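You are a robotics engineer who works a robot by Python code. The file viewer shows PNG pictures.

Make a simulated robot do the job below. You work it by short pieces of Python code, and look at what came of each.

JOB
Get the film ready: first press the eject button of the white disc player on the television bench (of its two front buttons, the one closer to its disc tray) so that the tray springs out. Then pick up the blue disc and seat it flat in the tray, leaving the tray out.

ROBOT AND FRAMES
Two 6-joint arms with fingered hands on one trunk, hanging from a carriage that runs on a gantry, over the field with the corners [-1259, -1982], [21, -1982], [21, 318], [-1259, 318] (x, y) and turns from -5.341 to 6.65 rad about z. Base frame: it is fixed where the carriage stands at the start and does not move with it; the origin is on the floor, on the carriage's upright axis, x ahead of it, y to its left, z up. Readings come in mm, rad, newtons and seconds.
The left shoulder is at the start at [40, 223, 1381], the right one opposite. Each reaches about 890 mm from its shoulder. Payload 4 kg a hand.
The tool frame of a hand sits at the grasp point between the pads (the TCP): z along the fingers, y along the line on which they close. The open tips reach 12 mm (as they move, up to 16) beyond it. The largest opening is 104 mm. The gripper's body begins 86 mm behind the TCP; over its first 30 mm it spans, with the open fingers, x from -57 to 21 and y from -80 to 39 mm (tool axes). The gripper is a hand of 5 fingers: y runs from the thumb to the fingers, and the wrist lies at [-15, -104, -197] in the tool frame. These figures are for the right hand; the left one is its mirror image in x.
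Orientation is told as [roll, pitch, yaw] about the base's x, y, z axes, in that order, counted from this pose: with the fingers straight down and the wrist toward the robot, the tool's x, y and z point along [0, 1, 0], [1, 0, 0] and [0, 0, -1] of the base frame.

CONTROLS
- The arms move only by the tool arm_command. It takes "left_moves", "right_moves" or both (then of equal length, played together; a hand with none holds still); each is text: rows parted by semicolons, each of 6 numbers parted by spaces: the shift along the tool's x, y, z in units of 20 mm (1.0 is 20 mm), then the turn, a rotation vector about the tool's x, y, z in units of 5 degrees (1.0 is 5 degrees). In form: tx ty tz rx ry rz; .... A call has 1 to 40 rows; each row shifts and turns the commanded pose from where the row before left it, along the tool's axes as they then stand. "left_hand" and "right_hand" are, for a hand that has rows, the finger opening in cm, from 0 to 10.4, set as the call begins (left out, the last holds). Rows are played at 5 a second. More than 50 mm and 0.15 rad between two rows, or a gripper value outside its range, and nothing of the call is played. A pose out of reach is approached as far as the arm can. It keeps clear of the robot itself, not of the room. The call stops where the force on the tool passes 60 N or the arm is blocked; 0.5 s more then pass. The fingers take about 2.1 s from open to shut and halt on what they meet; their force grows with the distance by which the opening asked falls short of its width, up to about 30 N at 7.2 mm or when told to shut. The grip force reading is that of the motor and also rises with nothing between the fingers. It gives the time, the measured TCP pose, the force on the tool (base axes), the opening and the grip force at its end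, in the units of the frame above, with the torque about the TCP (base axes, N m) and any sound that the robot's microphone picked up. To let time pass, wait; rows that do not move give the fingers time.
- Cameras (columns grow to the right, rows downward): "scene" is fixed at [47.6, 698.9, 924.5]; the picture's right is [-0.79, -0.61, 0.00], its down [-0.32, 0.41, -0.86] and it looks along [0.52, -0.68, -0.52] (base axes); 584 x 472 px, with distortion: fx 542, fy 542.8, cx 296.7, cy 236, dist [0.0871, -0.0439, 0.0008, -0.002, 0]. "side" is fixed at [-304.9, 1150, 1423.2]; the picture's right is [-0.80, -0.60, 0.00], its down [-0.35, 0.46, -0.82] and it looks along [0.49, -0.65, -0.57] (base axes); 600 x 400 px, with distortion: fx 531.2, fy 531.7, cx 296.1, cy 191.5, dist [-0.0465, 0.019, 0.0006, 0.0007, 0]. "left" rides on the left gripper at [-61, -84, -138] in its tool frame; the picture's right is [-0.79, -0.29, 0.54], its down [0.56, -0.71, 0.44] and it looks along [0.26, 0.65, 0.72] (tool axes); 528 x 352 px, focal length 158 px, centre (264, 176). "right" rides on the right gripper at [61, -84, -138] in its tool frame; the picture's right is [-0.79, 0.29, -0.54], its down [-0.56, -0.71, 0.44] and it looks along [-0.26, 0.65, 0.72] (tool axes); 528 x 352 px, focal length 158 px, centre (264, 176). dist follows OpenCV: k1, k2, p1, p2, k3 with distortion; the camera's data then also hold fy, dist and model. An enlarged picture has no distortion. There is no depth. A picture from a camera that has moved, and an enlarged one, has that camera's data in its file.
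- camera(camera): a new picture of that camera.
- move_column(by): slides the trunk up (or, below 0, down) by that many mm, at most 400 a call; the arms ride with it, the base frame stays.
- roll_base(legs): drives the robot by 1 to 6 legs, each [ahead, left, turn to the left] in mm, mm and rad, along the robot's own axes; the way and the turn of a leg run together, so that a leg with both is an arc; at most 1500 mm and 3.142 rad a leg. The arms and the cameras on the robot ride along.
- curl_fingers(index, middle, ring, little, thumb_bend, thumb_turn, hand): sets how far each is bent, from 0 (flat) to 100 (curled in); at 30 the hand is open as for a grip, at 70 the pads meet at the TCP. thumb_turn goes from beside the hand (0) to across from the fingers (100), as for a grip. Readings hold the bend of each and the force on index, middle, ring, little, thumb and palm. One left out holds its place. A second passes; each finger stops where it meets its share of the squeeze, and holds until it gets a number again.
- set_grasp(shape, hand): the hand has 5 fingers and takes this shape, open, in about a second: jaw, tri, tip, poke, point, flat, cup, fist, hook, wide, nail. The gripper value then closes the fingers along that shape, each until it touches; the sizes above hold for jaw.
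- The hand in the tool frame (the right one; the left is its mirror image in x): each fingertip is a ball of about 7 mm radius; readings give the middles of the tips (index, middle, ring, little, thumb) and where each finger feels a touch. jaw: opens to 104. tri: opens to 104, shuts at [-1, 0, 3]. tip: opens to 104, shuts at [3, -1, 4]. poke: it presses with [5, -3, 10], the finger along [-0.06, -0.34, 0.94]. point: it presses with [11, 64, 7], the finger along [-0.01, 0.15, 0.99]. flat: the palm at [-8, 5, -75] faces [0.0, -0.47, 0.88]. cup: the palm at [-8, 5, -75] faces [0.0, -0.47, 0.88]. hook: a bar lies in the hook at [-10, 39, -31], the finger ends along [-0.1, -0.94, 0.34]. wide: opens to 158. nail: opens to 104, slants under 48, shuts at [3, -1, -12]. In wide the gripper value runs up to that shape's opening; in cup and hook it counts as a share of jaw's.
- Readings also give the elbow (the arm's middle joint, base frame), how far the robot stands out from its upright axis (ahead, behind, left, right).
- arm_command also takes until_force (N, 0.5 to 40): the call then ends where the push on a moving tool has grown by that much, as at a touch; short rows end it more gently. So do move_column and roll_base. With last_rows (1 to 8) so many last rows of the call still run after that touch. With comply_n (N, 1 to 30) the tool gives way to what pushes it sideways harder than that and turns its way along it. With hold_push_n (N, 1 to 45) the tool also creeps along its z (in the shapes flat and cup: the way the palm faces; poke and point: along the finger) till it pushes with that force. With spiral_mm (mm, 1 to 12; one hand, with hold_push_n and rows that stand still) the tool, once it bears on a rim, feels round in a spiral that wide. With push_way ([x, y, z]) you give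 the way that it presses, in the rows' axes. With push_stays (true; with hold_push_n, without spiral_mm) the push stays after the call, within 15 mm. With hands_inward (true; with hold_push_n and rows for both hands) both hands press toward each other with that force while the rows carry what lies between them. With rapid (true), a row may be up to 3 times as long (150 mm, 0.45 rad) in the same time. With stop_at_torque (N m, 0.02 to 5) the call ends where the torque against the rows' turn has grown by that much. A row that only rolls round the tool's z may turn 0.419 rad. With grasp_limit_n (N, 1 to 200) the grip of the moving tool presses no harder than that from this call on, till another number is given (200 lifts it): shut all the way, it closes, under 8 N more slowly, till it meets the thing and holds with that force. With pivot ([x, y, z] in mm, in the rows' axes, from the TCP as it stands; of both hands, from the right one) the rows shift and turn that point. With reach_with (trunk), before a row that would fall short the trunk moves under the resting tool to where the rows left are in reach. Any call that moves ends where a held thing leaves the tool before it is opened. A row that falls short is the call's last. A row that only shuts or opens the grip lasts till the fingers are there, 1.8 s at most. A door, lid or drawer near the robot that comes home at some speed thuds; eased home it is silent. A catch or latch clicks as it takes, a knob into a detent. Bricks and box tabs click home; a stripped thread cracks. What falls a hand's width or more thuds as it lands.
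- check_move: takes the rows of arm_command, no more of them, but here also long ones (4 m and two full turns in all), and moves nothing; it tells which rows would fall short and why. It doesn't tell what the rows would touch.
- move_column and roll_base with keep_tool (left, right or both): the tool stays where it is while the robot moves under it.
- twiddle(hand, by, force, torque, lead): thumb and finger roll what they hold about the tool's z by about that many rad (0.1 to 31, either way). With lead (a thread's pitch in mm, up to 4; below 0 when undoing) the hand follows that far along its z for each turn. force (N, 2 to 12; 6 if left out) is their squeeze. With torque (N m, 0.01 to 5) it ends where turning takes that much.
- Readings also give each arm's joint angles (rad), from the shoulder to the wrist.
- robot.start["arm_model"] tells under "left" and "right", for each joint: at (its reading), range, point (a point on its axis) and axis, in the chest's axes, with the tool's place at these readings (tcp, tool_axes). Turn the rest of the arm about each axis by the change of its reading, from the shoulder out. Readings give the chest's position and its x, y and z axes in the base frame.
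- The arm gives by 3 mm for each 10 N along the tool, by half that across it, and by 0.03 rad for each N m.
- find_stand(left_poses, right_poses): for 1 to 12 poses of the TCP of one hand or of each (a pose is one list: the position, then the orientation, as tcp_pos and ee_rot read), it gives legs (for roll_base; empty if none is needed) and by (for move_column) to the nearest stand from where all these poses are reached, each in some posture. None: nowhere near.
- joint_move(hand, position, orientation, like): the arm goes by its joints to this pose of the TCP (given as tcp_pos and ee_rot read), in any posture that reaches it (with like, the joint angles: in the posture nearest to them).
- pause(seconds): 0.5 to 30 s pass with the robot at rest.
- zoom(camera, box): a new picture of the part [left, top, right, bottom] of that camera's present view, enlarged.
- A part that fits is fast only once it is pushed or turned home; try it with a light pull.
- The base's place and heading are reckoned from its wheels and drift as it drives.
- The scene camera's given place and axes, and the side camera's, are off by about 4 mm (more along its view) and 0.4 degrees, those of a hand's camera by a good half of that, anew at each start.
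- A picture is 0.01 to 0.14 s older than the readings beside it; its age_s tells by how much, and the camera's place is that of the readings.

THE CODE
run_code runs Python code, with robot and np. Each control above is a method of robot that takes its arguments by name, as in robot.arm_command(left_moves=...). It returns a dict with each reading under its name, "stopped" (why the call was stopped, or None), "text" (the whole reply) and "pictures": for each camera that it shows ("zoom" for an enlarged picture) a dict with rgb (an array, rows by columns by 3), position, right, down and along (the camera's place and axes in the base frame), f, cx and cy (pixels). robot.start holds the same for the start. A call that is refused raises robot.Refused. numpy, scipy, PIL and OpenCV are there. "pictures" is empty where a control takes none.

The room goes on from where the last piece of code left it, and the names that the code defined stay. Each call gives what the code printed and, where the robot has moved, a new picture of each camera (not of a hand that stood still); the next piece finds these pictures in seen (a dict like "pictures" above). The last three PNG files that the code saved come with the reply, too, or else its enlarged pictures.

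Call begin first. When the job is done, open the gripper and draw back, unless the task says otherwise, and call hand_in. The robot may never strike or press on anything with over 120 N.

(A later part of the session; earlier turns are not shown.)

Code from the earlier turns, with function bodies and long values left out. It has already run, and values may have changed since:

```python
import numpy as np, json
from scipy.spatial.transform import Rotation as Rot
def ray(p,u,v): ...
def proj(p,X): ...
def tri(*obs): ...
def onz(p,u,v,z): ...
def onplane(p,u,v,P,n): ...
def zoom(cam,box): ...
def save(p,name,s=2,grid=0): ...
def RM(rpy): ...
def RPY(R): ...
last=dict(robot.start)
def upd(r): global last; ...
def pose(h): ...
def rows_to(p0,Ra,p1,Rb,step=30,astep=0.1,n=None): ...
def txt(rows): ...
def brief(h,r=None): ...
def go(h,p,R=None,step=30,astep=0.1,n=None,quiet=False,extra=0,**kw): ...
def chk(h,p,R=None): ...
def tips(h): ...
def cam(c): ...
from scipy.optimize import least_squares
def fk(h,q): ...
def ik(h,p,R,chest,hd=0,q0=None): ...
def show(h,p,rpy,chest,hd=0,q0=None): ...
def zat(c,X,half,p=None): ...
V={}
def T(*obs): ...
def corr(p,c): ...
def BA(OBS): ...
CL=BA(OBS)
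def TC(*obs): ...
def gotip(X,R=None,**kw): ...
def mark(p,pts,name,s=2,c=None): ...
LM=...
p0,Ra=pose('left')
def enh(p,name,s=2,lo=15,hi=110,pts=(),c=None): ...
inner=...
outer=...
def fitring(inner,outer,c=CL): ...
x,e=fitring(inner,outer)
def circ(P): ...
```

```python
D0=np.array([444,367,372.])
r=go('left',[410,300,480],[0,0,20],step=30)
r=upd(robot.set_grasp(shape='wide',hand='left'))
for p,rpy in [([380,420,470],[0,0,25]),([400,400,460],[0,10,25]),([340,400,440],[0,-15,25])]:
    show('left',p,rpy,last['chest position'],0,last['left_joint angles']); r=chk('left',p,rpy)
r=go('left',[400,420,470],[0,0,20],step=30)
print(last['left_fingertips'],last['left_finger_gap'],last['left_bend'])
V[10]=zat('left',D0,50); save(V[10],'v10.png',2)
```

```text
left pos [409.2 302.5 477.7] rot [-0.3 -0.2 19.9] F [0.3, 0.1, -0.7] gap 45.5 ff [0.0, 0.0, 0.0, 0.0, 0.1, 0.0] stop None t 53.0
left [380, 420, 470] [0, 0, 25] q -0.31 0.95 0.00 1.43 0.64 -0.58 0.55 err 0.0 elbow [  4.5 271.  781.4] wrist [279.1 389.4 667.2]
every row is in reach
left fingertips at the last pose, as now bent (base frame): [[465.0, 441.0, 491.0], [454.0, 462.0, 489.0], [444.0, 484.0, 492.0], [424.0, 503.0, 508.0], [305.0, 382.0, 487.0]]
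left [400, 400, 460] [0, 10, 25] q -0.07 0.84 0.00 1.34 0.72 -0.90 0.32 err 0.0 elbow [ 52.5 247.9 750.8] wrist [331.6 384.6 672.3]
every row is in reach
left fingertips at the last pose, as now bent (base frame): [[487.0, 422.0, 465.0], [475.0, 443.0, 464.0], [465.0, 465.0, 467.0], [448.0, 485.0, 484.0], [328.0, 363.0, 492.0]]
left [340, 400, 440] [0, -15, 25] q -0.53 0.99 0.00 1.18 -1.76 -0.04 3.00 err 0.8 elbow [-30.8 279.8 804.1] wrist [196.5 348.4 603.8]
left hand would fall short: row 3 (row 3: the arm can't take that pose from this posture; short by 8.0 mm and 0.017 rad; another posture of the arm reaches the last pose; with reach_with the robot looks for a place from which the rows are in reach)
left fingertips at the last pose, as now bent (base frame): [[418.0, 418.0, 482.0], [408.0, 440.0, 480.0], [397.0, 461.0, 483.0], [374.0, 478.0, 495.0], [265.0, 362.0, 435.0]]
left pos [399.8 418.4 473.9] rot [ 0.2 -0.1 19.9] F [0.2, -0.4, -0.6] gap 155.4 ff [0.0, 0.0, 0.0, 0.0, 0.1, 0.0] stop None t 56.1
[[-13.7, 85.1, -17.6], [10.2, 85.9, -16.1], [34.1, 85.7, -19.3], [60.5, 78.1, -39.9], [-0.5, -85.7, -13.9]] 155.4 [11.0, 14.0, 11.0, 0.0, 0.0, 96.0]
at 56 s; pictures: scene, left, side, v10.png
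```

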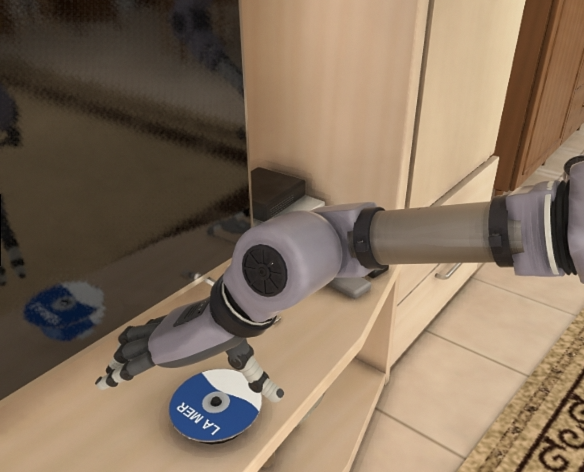

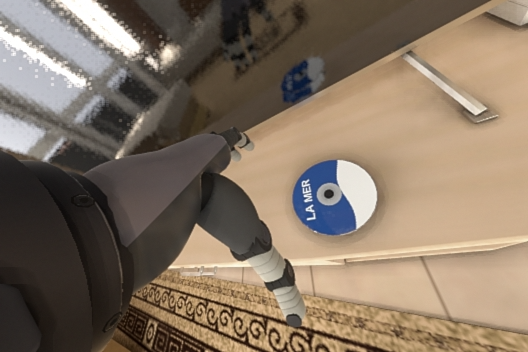

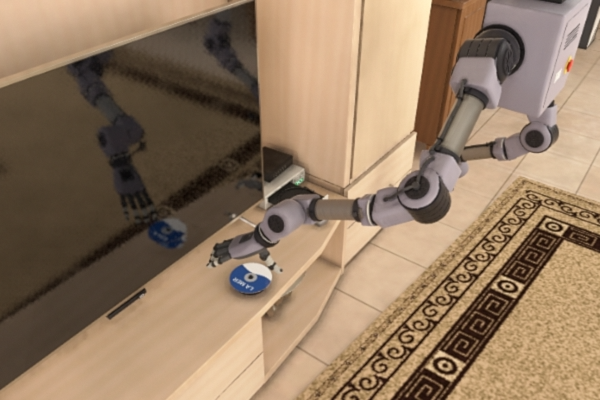

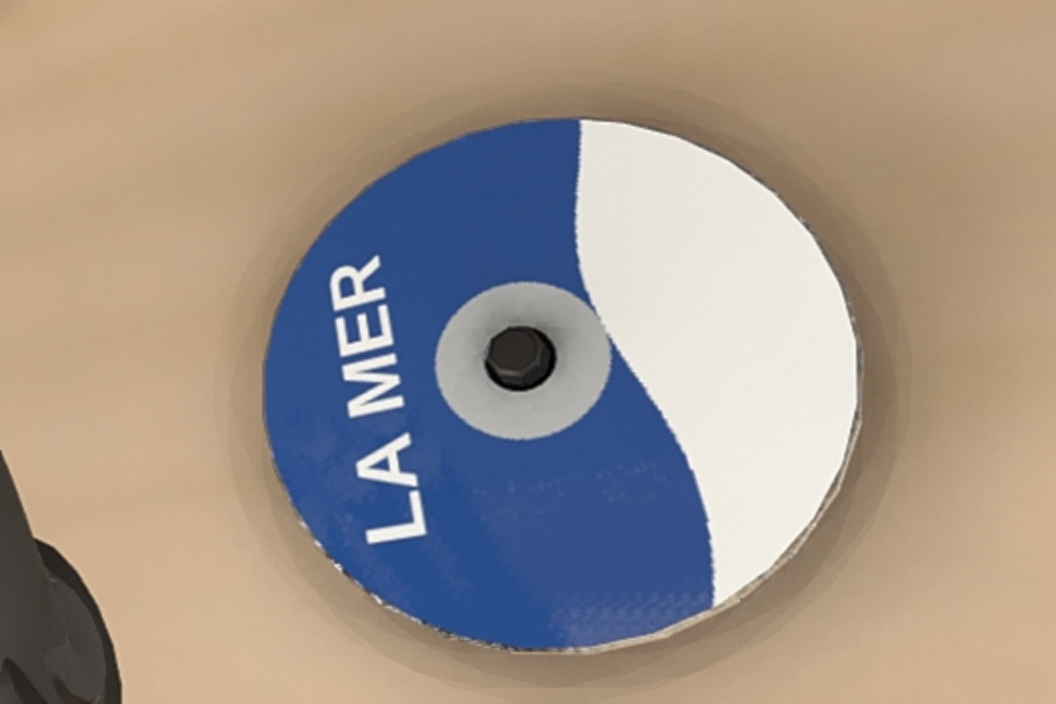

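```python
r=go('left',[480,400,440],[0,12,20],step=25)
V[11]=zat('left',D0,62); save(V[11],'v11.png',2)
r=go('left',[370,360,430],[0,-5,15],step=25)
V[12]=zat('left',D0,50); save(V[12],'v12.png',2)
r=go('left',[420,360,450],[0,0,15],step=25)
for g in (13.5,12.5,11.8,11.2):
    r=upd(robot.arm_command(left_moves='0 0 0 0 0 0;0 0 0 0 0 0;0 0 0 0 0 0;0 0 0 0 0 0',left_hand=g))
    print(g,last['left_fingertips'],last['left_finger_gap'],last['left_bend'])
Zs=zoom('scene',[100,260,330,450]); save(Zs,'s.png',2)
```

```text
left pos [485.5 398.9 439.2] rot [-0.2 12.1 20.1] F [0.3, -0.3, 0.4] gap 155.4 ff [0.1, 0.0, 0.1, 0.1, 0.0, 0.0] stop None t 57.3
left pos [366.4 359.7 428.6] rot [ 0.1 -5.1 14.9] F [0.8, 0.1, -0.4] gap 155.4 ff [0.0, 0.0, 0.1, 0.0, 0.0, 0.0] stop None t 58.9
left pos [420.2 360.4 453.4] rot [ 0.2 -0.3 15.1] F [0.0, 0.6, 0.3] gap 155.4 ff [0.0, 0.0, 0.1, 0.0, 0.0, 0.1] stop None t 60.8
13.5 [[-12.7, 72.7, -7.1], [9.8, 75.6, -5.5], [32.9, 73.7, -9.1], [57.6, 68.9, -28.7], [-0.2, -71.2, -3.9]] 134.5 [21.0, 21.0, 20.0, 10.0, 0.0, 97.0]
12.5 [[-11.9, 69.2, -2.9], [9.5, 69.3, -1.7], [31.7, 68.8, -5.1], [57.4, 64.9, -25.0], [0.2, -70.1, -4.0]] 125.3 [24.0, 25.0, 23.0, 16.0, 0.0, 97.0]
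11.8 [[-12.2, 65.0, -1.3], [9.0, 66.7, -0.5], [31.4, 66.2, -3.8], [55.9, 61.4, -22.5], [-0.2, -64.8, -1.7]] 118.4 [27.0, 27.0, 25.0, 23.0, 10.0, 97.0]
11.2 [[-10.7, 61.2, 0.8], [10.1, 63.4, 1.6], [32.4, 63.3, -2.5], [56.2, 59.2, -20.9], [0.1, -62.0, 0.2]] 112.4 [29.0, 28.0, 27.0, 25.0, 38.0, 98.0]
at 67 s; pictures: scene, left, side, v11.png, v12.png, s.png
```

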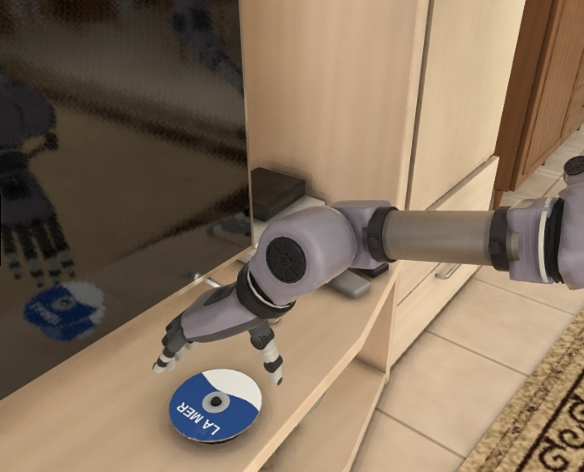

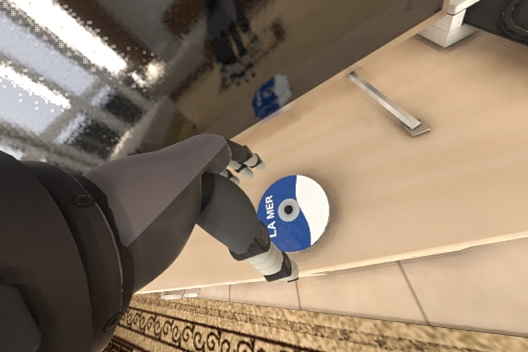

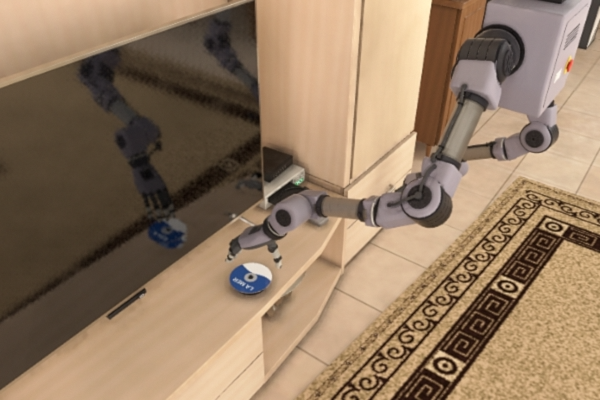

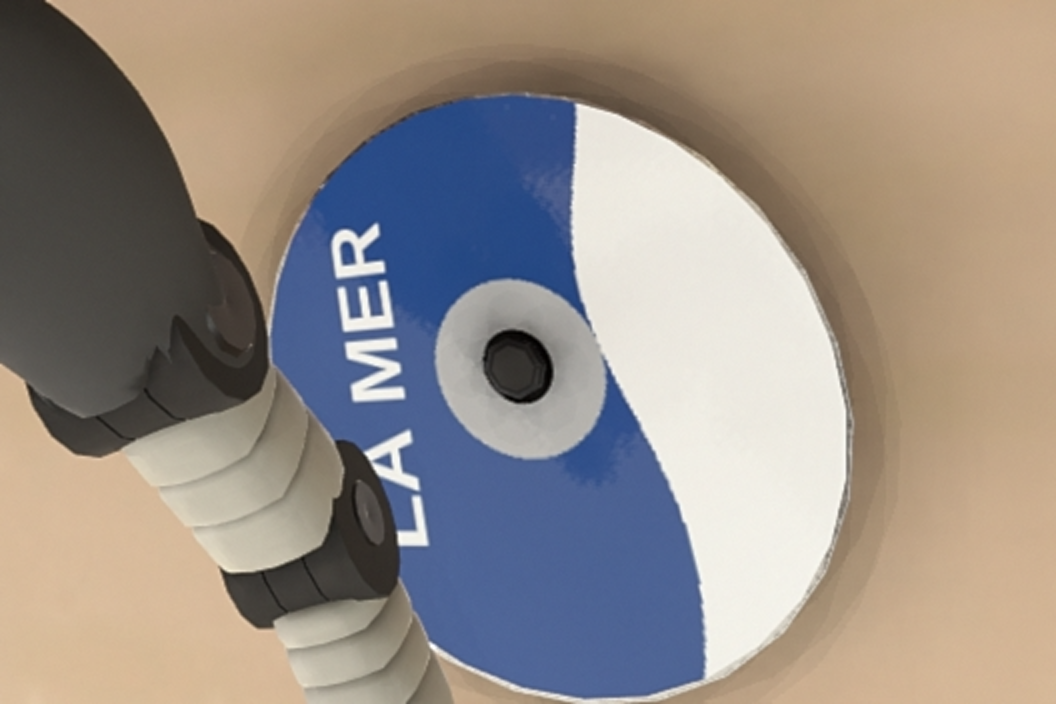

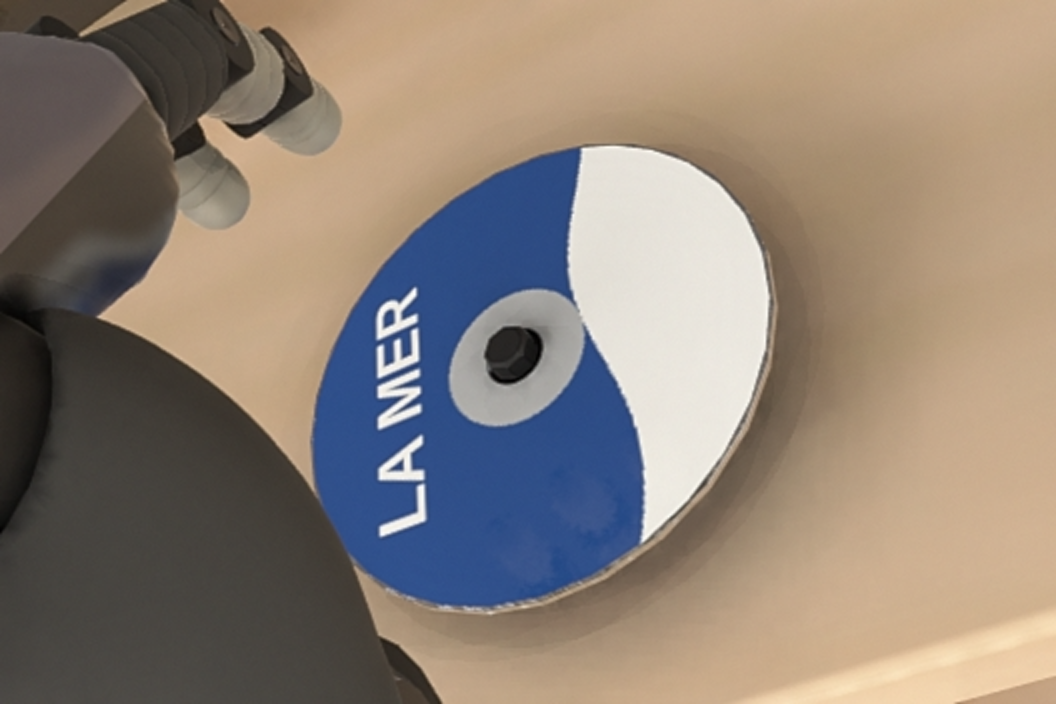

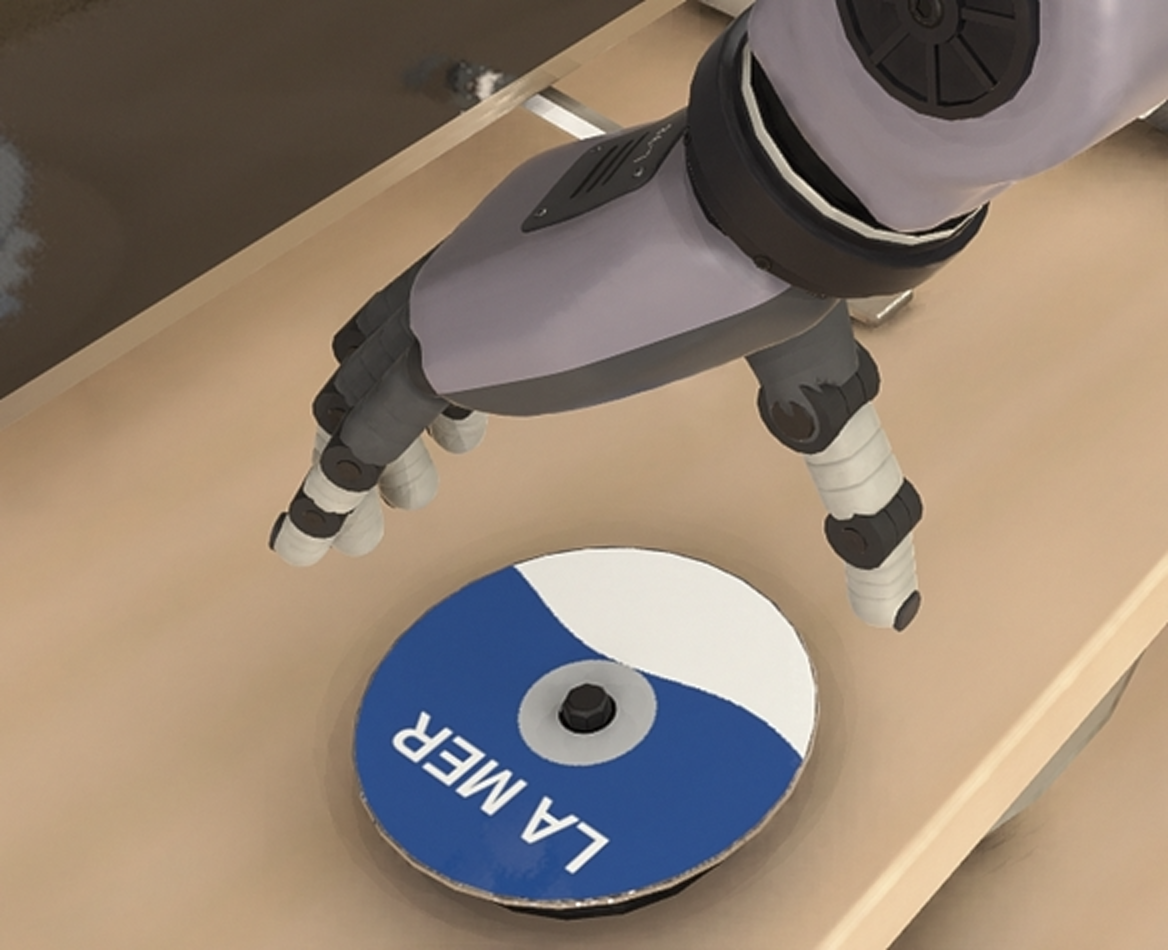

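```python
def hub(p,guess):
    # grey hub ring: low saturation, mid brightness blob round the guess
    im=p['rgb'].astype(int);s=im.max(2)-im.min(2)
    blue=(im[...,2]-im[...,0]>30)
    return blue
FE={'waveTop':[(10,581,121),(11,576,102),(12,582,149)],
'waveBot':[(10,714,605),(11,705,679),(12,641,543)],
'Lcorner':[(10,367,544),(12,381,536)],
'Rtip':[(10,380,256),(11,380,223),(12,416,288)],
'peg':[(10,517,354),(11,514,367),(12,508,346)]}
for n,o in FE.items(): print(n,TC(*o))
edge={10:[(581,120),(650,128),(720,156),(780,198),(825,255),(852,320),(857,400),(835,480),(790,550),(714,605),(640,637),(560,648),(470,636),(390,602),(325,548),(278,470),(264,390),(275,310),(312,243),(370,186),(440,147),(510,125)],
11:[(576,102),(640,124),(700,160),(760,215),(805,275),(835,345),(846,430),(842,510),(815,585),(770,640),(705,679),(620,697),(530,690),(460,660),(272,330),(283,265),(318,192),(380,135),(450,103),(515,96)],
12:[(582,149),(640,146),(700,170),(745,212),(768,280),(762,360),(735,440),(690,502),(641,543),(570,585),(490,607),(420,598),(365,565),(315,470),(318,390),(355,305),(420,230),(500,178)]}
def fitdisc(edge,c=CL):
    def res(x):
        o=[]
        for k,pts in edge.items():
            p=corr(V[k],c)
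            for u,v in pts:
                X=onz(p,(u-.5)/2,(v-.5)/2,x[2]);o.append(np.hypot(*(X[:2]-x[:2]))-x[3])
        return np.array(o)
    s=least_squares(res,[444,367,372,60],loss='soft_l1',f_scale=.5);return s.x,np.std(s.fun)
x,e=fitdisc(edge);print(x,e);DISC=x
for k in edge:
    p=corr(V[k],CL);print(k,p['position'],circ(np.array([onz(p,(u-.5)/2,(v-.5)/2,x[2]) for u,v in edge[k]])))
# scene camera: compare ring and disc radius
print('scene disc',circ(np.array([onz(Zs,u/2,v/2,372) for u,v in [(514,567),(620,549),(720,570),(790,630),(814,700),(800,760),(730,850),(620,895),(500,893),(410,850),(358,770),(370,690),(430,615)]])))
```

```text
waveTop (array([496.4, 344.9, 375.2]), array([0.5, 0.5, 0.5]))
waveBot (array([388.8, 347.6, 375.9]), array([0.8, 0.7, 0.6]))
Lcorner (array([411.3, 409.6, 372.9]), array([0.2, 0.2]))
Rtip (array([476.6, 395.2, 375.8]), array([0.5, 0.3, 0.4]))
peg (array([443.2, 369.5, 379.3]), array([0.2, 0.7, 0.8]))
[443.2 369.6 375.5  58.8] 0.6847621334777199
10 [344.2 333.7 611.2] [444.1 369.9  59. ]
11 [456.8 326.5 591.3] [442.7 370.   58.7]
12 [291.5 277.4 559. ] [442.7 369.   58.7]
scene disc [436.1 367.9  58.5]
at 67 s; pictures: none, as the robot has not moved
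```

```python
def Rg(yaw,roll=4): return RM(np.radians([0,0,yaw]))@Rot.from_rotvec([0,np.radians(roll),0]).as_matrix()
def settle(h='left',s=0.6):
    r=upd(robot.pause(seconds=s)); return r
def goto(h,p,R,tol=0.6,it=3,**kw):
    go(h,p,R,quiet=True,**kw); settle(h)
    for i in range(it):
        p0,Ra=pose(h)
        if last['stopped'] or (np.linalg.norm(p0-p)<tol and np.linalg.norm(Rot.from_matrix(Ra.T@R).as_rotvec())<0.006): break
        go(h,p,R,quiet=True,n=1); settle(h)
    brief(h)
r=upd(robot.arm_command(left_moves='0 0 0 0 0 0;0 0 0 0 0 0;0 0 0 0 0 0;0 0 0 0 0 0',left_hand=6.0))
r=chk('left',[443.2,369.6,372],Rg(15))
goto('left',np.array([443.2,369.6,400]),Rg(15),step=15)
print(last['left_fingertips']);print(tips('left'))
p0,Ra=pose('left')
r=go('left',p0+np.array([0,0,-16]),Ra,n=24,until_force=1.2)
print([l for l in r['text'].split('\n') if 'left_' in l or 'stop' in l or 'heard' in l]);print(tips('left'))
Zs=zoom('scene',[140,330,300,460]); save(Zs,'s.png',2)
```

```text
every row is in reach
left fingertips at the last pose, as now bent (base frame): [[484.0, 370.0, 365.0], [479.0, 389.0, 366.0], [474.0, 407.0, 372.0], [466.0, 425.0, 383.0], [409.0, 359.0, 367.0]]
left pos [442.9 370.8 401.8] rot [ 3.7 -0.1 14.9] F [0.7, -0.5, -0.3] gap 61.0 ff [0.1, 0.0, 0.0, 0.1, 0.0, 0.0] stop None t 75.4
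[[-9.4, 37.1, 4.1], [10.8, 37.1, 4.2], [28.9, 36.6, 0.5], [49.1, 34.0, -9.6], [-0.6, -38.2, 2.3]]
[[481.1 371.5 397.2]
 [475.9 391.  398.4]
 [470.8 408.1 403.3]
 [463.3 426.3 414.6]
 [406.1 360.5 399.4]]
left pos [444.2 369.9 389.7] rot [ 3.7 -0.2 14.9] F [0.7, 0.9, 0.3] gap 61.0 ff [0.3, 0.1, 0.0, 0.0, 0.1, 0.1] stop stopped in row 17 (left hand): the force on the tool changed by as much as was asked; the commanded pose now lies on the row's line, as far along as the tool got t 79.2
['left_tcp_pos: [444.2, 369.9, 389.7]', 'left_ee_rot: [0.065, -0.004, 0.26]', 'left_force: [0.7, 0.9, 0.3]', 'left_torque: [-0.02, -0.01, 0.0]', 'left_finger_gap: 61.0', 'left_grasp_force: 0.1', 'left_shape: wide', 'left_bend: [47.0, 47.0, 47.0, 47.0, 46.0, 99.0]', 'left_finger forces: [0.3, 0.1, 0.0, 0.0, 0.1, 0.1]', 'left_fingertips: [[-9.4, 37.1, 4.1], [10.8, 37.1, 4.2], [28.9, 36.6, 0.5], [49.1, 34.0, -9.6], [-0.6, -38.2, 2.3]]', 'left_joint angles: [0.058, 0.616, 0.0, 1.101, 0.576, -0.599, 0.014]', 'left_elbow: [87.0, 193.0, 705.2]', "stopped in row 17 (left hand): the force on the tool changed by as much as was asked; the commanded pose now lies on the row's line, as far along as the tool got"]
[[482.4 370.6 385.1]
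 [477.2 390.1 386.4]
 [472.1 407.2 391.2]
 [464.6 425.4 402.6]
 [407.4 359.6 387.2]]
at 79 s; pictures: scene, left, side, s.png
```

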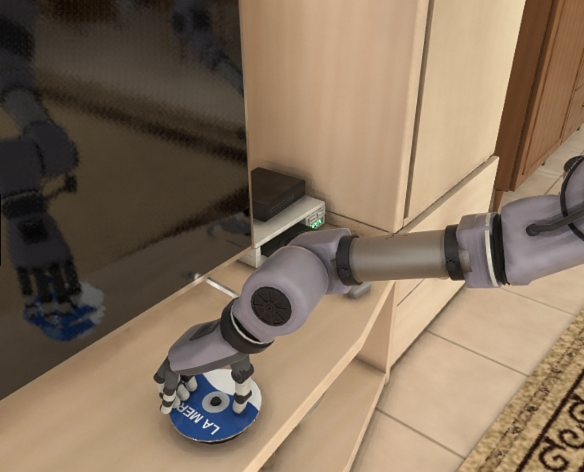

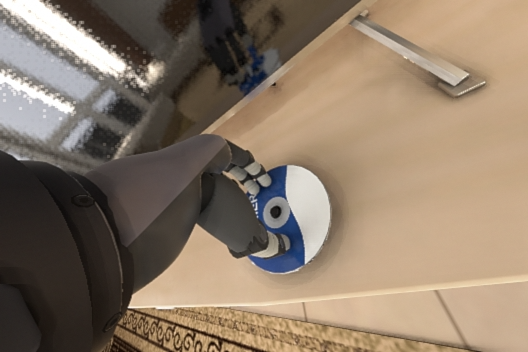

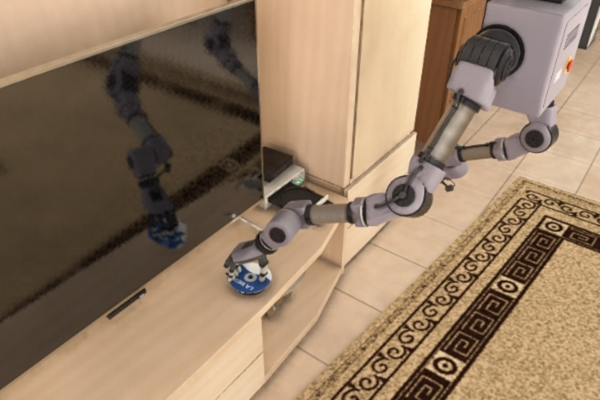

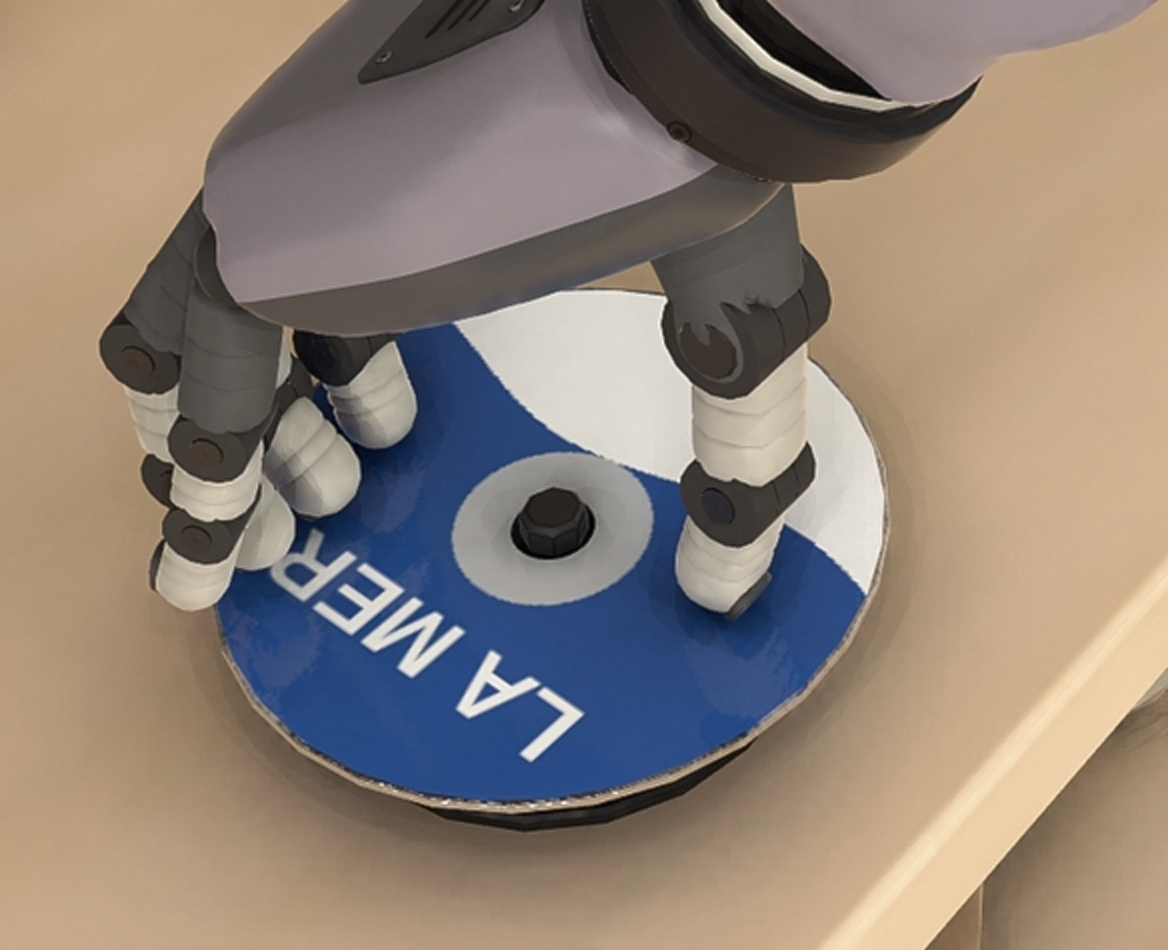

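```python
def touchinfo(r):
    print([l for l in r['text'].split('\n') if l.startswith(('left_touch','left_force','left_finger f','heard','left_fingertips','left_grasp_f','left_finger_gap'))])
for i in range(4):
    p0,Ra=pose('left')
    r=go('left',p0+np.array([0,0,-1.2]),Ra,n=2,until_force=2.5,quiet=True)
    r=settle(); touchinfo(r); print(pose('left')[0],tips('left')[[0,1,4],2])
    if sum(last['left_finger forces'])>1.5: break
```

```text
['left_force: [0.2, -0.6, 1.1]', 'left_finger_gap: 59.2', 'left_grasp_force: 0.2', 'left_finger forces: [1.0, 0.1, 0.0, 0.0, 0.5, 0.0]', 'left_fingertips: [[-9.4, 37.1, 4.1], [10.8, 37.1, 4.2], [28.9, 36.6, 0.5], [49.1, 34.0, -9.6], [-0.6, -38.2, 2.3]]', 'left_touch: [[-13.9, 39.5, 12.2], -, -, -, [-3.0, -43.0, 11.0]]']
[443.9 372.4 388.8] [384.2 385.5 386.3]
at 81 s; pictures: scene, side
```

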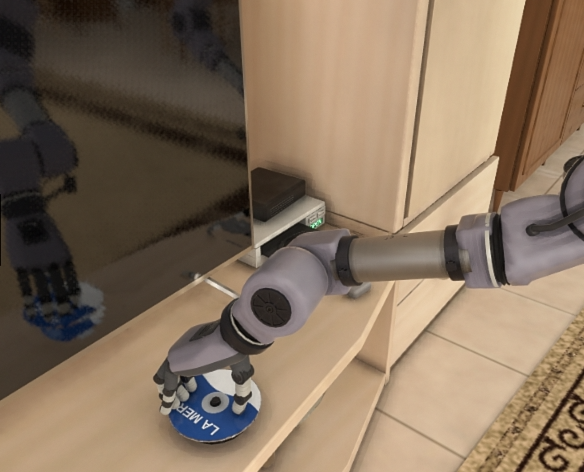

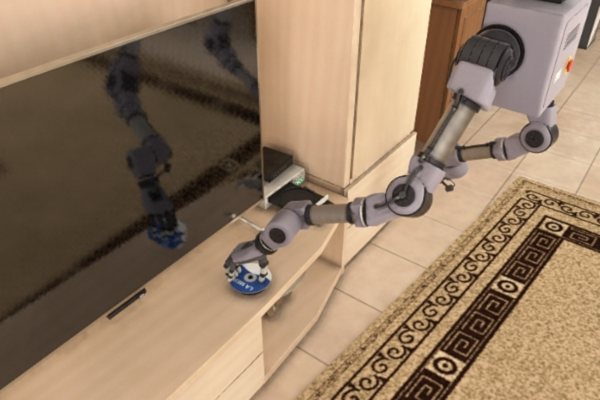

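```python
p0,Ra=pose('left')
r=go('left',p0+np.array([0,0,14]),Ra,n=4)
r=upd(robot.arm_command(left_moves='0 0 0 0 0 0;0 0 0 0 0 0;0 0 0 0 0 0;0 0 0 0 0 0;0 0 0 0 0 0;0 0 0 0 0 0',left_hand=13.6))
print(last['left_fingertips'],last['left_finger_gap'])
R=Rg(15,3)
G=np.array([443.2,369.6,374.8])-R@np.array([-0.8,0.6,0]); G[2]=374.8
goto('left',G+np.array([0,0,15]),R,step=10)
r=go('left',G,R,n=8,until_force=3); settle()
goto('left',G,R)
print(tips('left'))
V[13]=zat('left',[443,369,376],75); 
ang=np.linspace(0,2*np.pi,25)[:-1]
def ringpts(c,r): return [np.array(c[:3])+r*np.array([np.cos(a),np.sin(a),0]) for a in ang]
mark(V[13],ringpts([443.2,369.6,375.8],59.5)+[[443.2,369.6,375.8]]+list(tips('left')),'v13.png',2,CL)
Zs=zoom('scene',[130,330,300,460]); save(Zs,'s.png',2)
```

```text
left pos [441.8 371.8 403.1] rot [ 3.7 -0.1 14.9] F [-0.3, -0.1, -0.2] gap 60.6 ff [0.0, 0.0, 0.0, 0.1, 0.0, 0.0] stop None t 81.9
[[-12.3, 74.2, -7.9], [9.8, 75.5, -5.9], [33.8, 75.3, -10.4], [57.9, 66.9, -26.2], [0.2, -78.4, -6.8]] 135.2
left pos [443.2 369.7 390.1] rot [ 2.6 -0.1 15. ] F [-0.5, -0.1, 0.5] gap 135.2 ff [0.0, 0.0, 0.1, 0.0, 0.0, 0.0] stop None t 89.4
left pos [439.  372.7 376.6] rot [ 3.5  0.3 15.1] F [-0.1, -0.2, 1.0] gap 135.2 ff [0.1, 0.1, 0.1, 0.0, 0.0, 0.0] stop None t 91.4
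left pos [441.8 370.4 375.7] rot [ 2.5 -0.1 14.6] F [-1.0, -0.1, -0.4] gap 135.2 ff [0.0, 0.0, 0.1, 0.1, 0.0, 0.0] stop None t 96.7
[[516.8 376.9 383.1]
 [512.4 398.7 382.1]
 [506.3 421.6 387.7]
 [493.1 442.6 405.7]
 [366.  350.5 382.4]]
at 97 s; pictures: scene, left, side, v13.png, s.png
```

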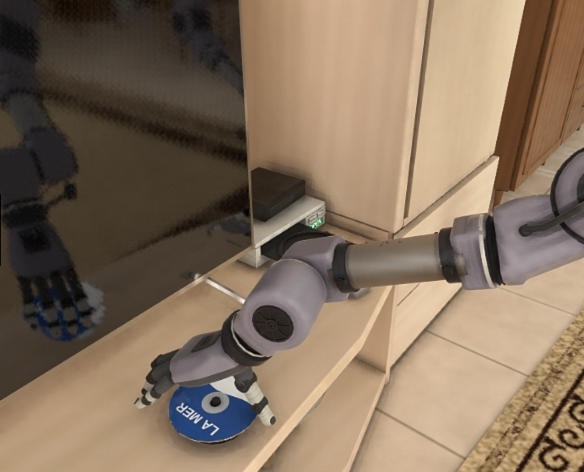

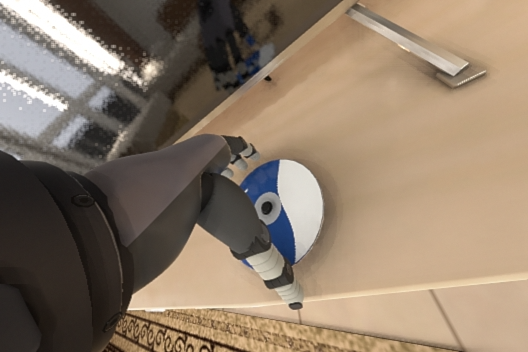

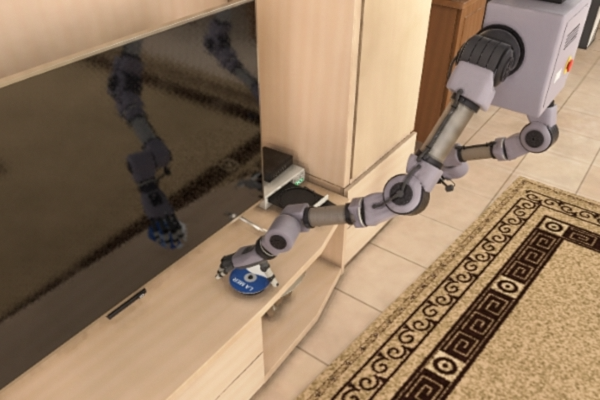

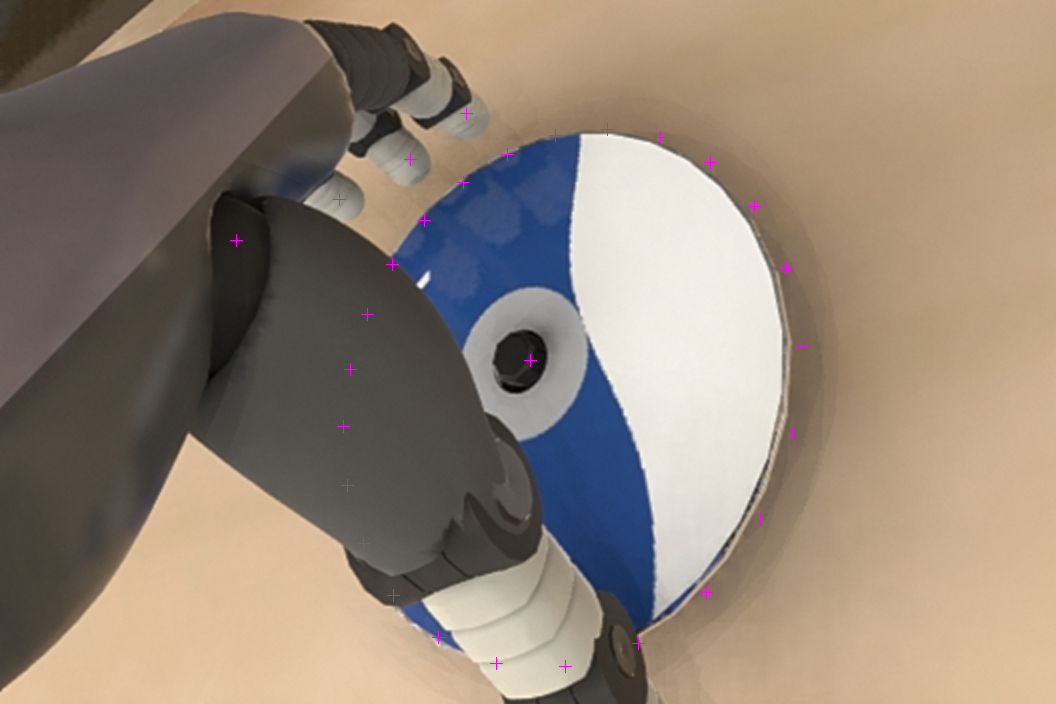

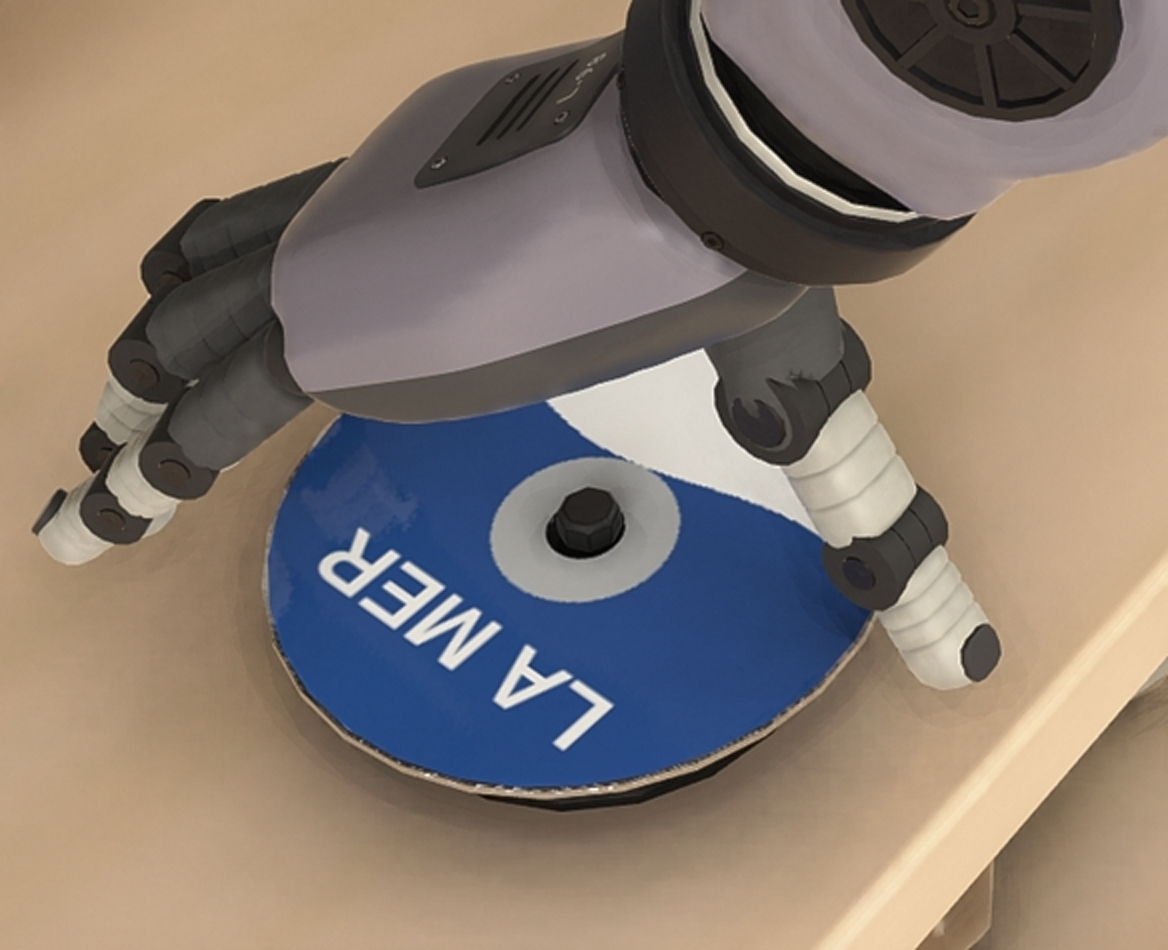

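```python
Za=zoom('left',[280,205,340,255]); save(Za,'a.png',2)
Zb=zoom('scene',[185,405,280,455]); save(Zb,'b.png',2)
Zc=zoom('side',[215,250,290,305]); save(Zc,'c.png',2)
e13={13:[(581,135),(640,139),(700,170),(745,222),(775,285),(783,360),(775,440),(745,512),(705,570),(655,619),(520,153),(450,195),(400,250)]}
p=corr(V[13],CL);P=np.array([onz(p,(u-.5)/2,(v-.5)/2,375.8) for u,v in e13[13]]);print(circ(P), onz(p,520/2,361/2,375.8))
```

```text
[443.4 371.4  58.3] [443.6 372.2 375.8]
at 97 s; pictures: a.png, b.png, c.png
```

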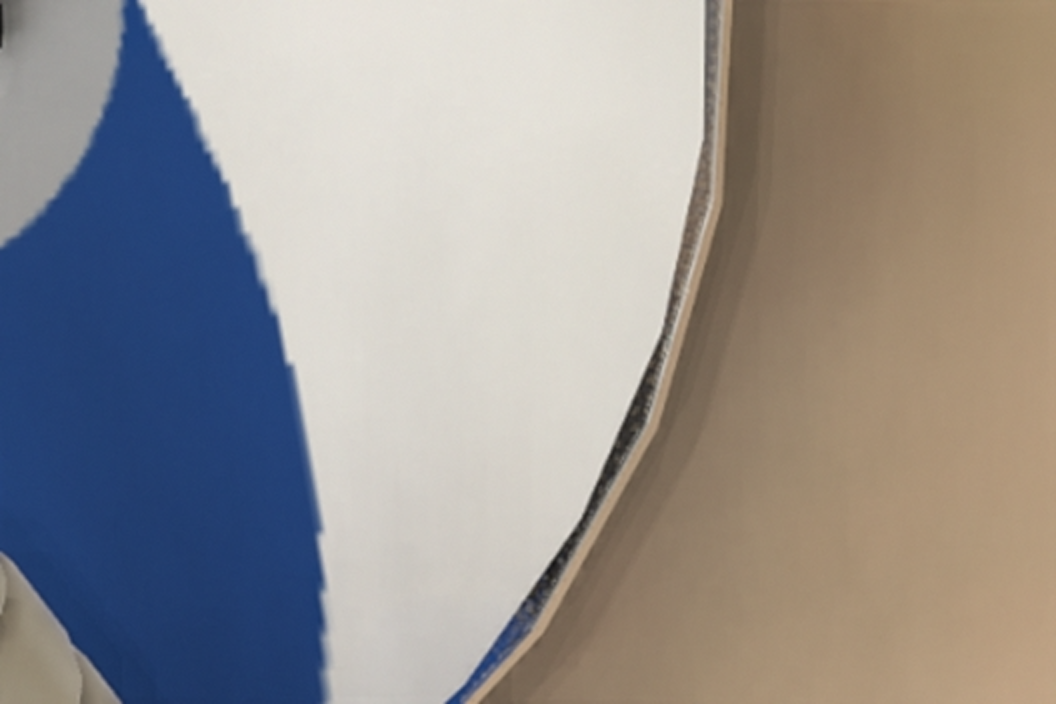

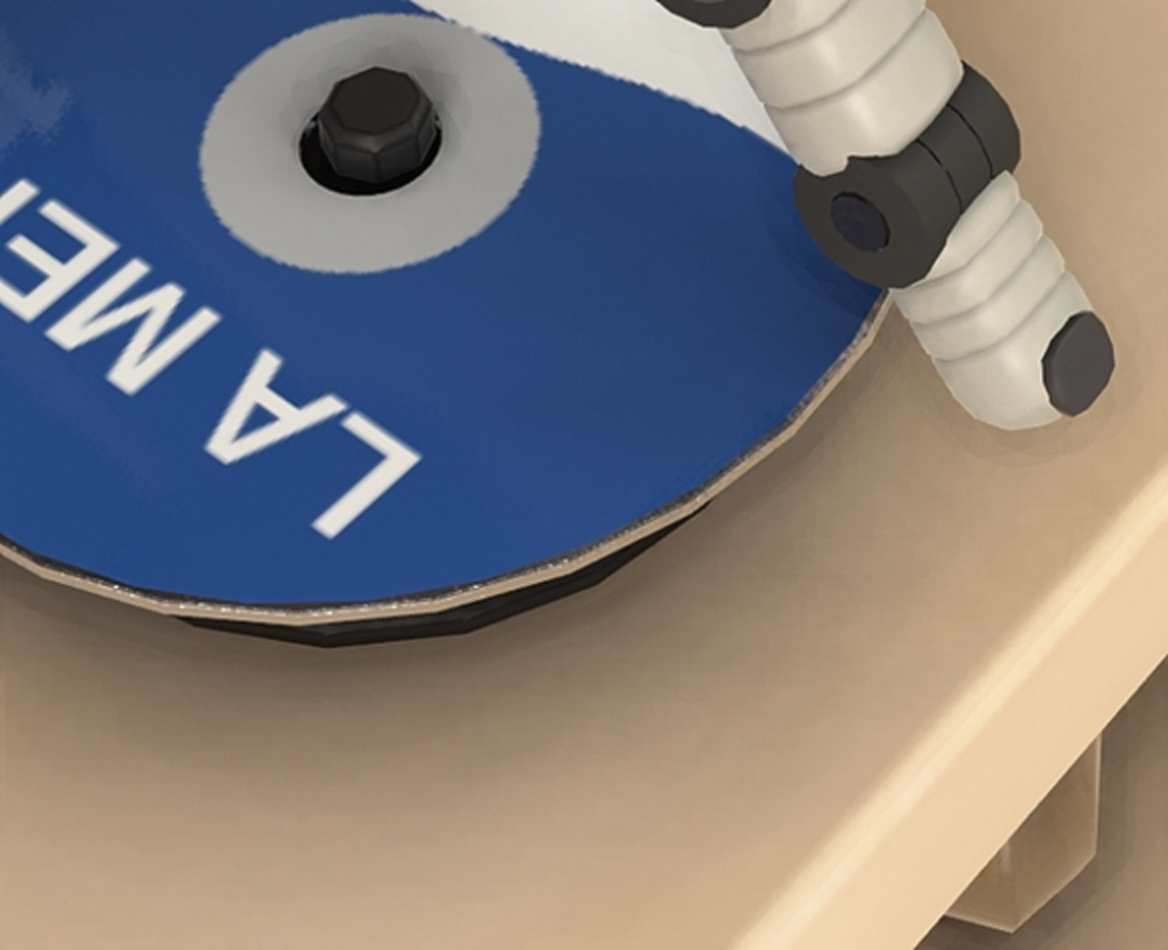

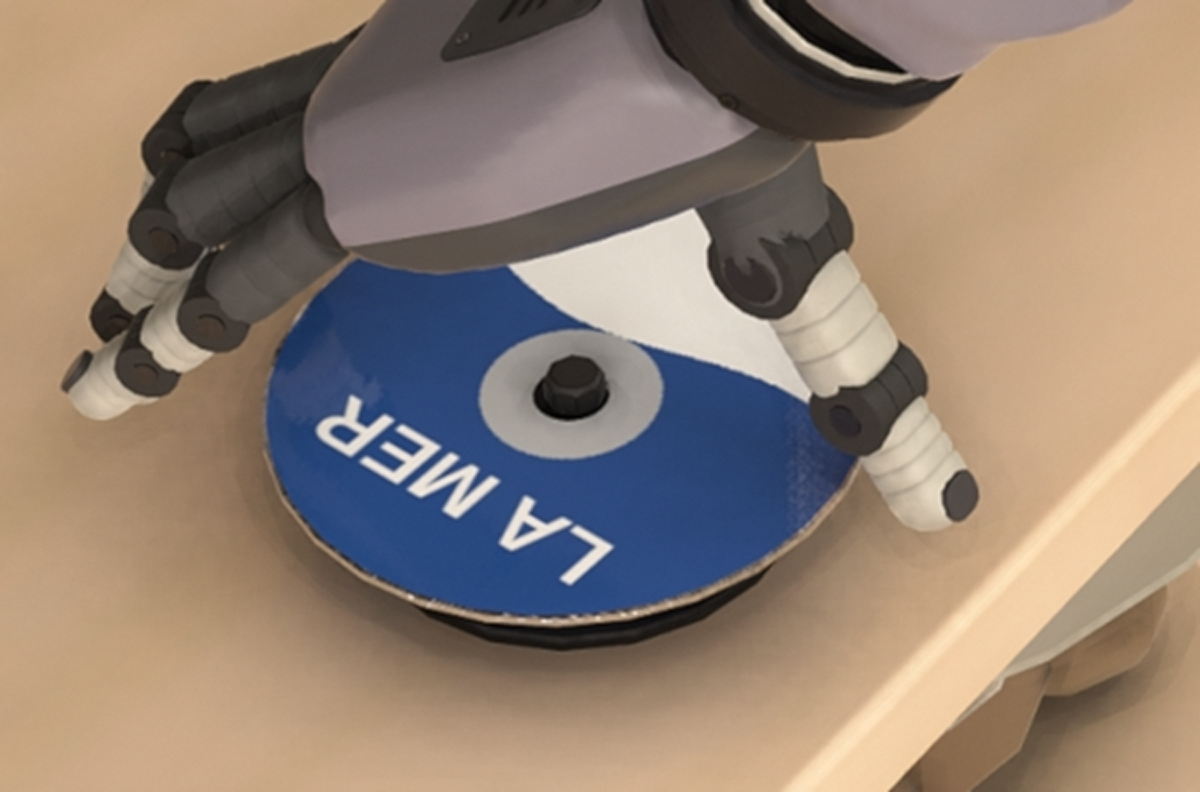

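```python
Z0='0 0 0 0 0 0'
def still(n): return ';'.join([Z0]*n)
def trel(t,n=1,h='left',extra=0,**kw):
    rows=[np.r_[np.array(t,float)/20/n,0,0,0]]*n+[np.zeros(6)]*extra
    return upd(robot.arm_command(**{h+'_moves':txt(rows)},**kw))
r=trel([1.4,1.3,1.0],2,left_hand=12.7,extra=3); brief('left'); touchinfo(r)
r=upd(robot.arm_command(left_moves=still(8),left_hand=11.0,grasp_limit_n=4)); brief('left'); touchinfo(r)
r=settle(s=1.0); touchinfo(r); print(tips('left'))
V[14]=zat('left',[443,369,376],75); save(V[14],'v14.png',2)
Zs=zoom('scene',[130,330,300,460]); save(Zs,'s.png',2)
```

```text
left pos [443.2 371.  374.2] rot [ 2.5 -0.1 14.6] F [0.8, 0.3, 0.9] gap 128.5 ff [0.0, 0.0, 0.0, 0.1, 0.1, 0.0] stop None t 98.2
['left_force: [0.8, 0.3, 0.9]', 'left_finger_gap: 128.5', 'left_grasp_force: 0.0', 'left_finger forces: [0.0, 0.0, 0.0, 0.1, 0.1, 0.0]', 'left_fingertips: [[-12.5, 68.3, -4.0], [10.4, 69.7, -3.4], [31.9, 69.6, -7.5], [56.2, 62.8, -24.1], [0.1, -70.4, -4.0]]']
left pos [443.7 371.7 374.4] rot [ 2.5 -0.2 14.6] F [0.4, 1.0, 1.3] gap 112.5 ff [3.7, 1.3, 0.0, 0.1, 5.1, 0.0] stop None t 100.5
['left_force: [0.4, 1.0, 1.3]', 'left_finger_gap: 112.5', 'left_grasp_force: 3.7', 'left_finger forces: [3.7, 1.3, 0.0, 0.1, 5.1, 0.0]', 'left_fingertips: [[-11.7, 64.6, -0.1], [10.6, 63.5, 2.2], [31.2, 57.1, -0.2], [54.9, 53.9, -17.3], [-0.6, -65.1, -0.5]]', 'left_touch: [[-11.8, 58.7, -3.2], [8.3, 58.9, -1.6], -, -, [-1.4, -59.0, -4.0]]']
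['left_force: [-0.4, -0.1, 1.9]', 'left_finger_gap: 112.5', 'left_grasp_force: 4.3', 'left_finger forces: [3.9, 1.3, 0.0, 0.0, 4.9, 0.0]', 'left_fingertips: [[-11.7, 64.6, -0.1], [10.6, 63.5, 2.2], [31.2, 57.1, -0.2], [54.9, 53.9, -17.3], [-0.6, -65.1, -0.5]]', 'left_touch: [[-11.3, 58.8, -2.3], [8.4, 58.8, -0.6], -, -, [-1.1, -58.7, -3.5]]']
[[509.2 376.7 374.2]
 [502.5 398.1 372.9]
 [491.1 416.3 376.1]
 [482.2 437.6 394.3]
 [380.9 354.7 374.7]]
at 102 s; pictures: scene, left, side, v14.png, s.png
```

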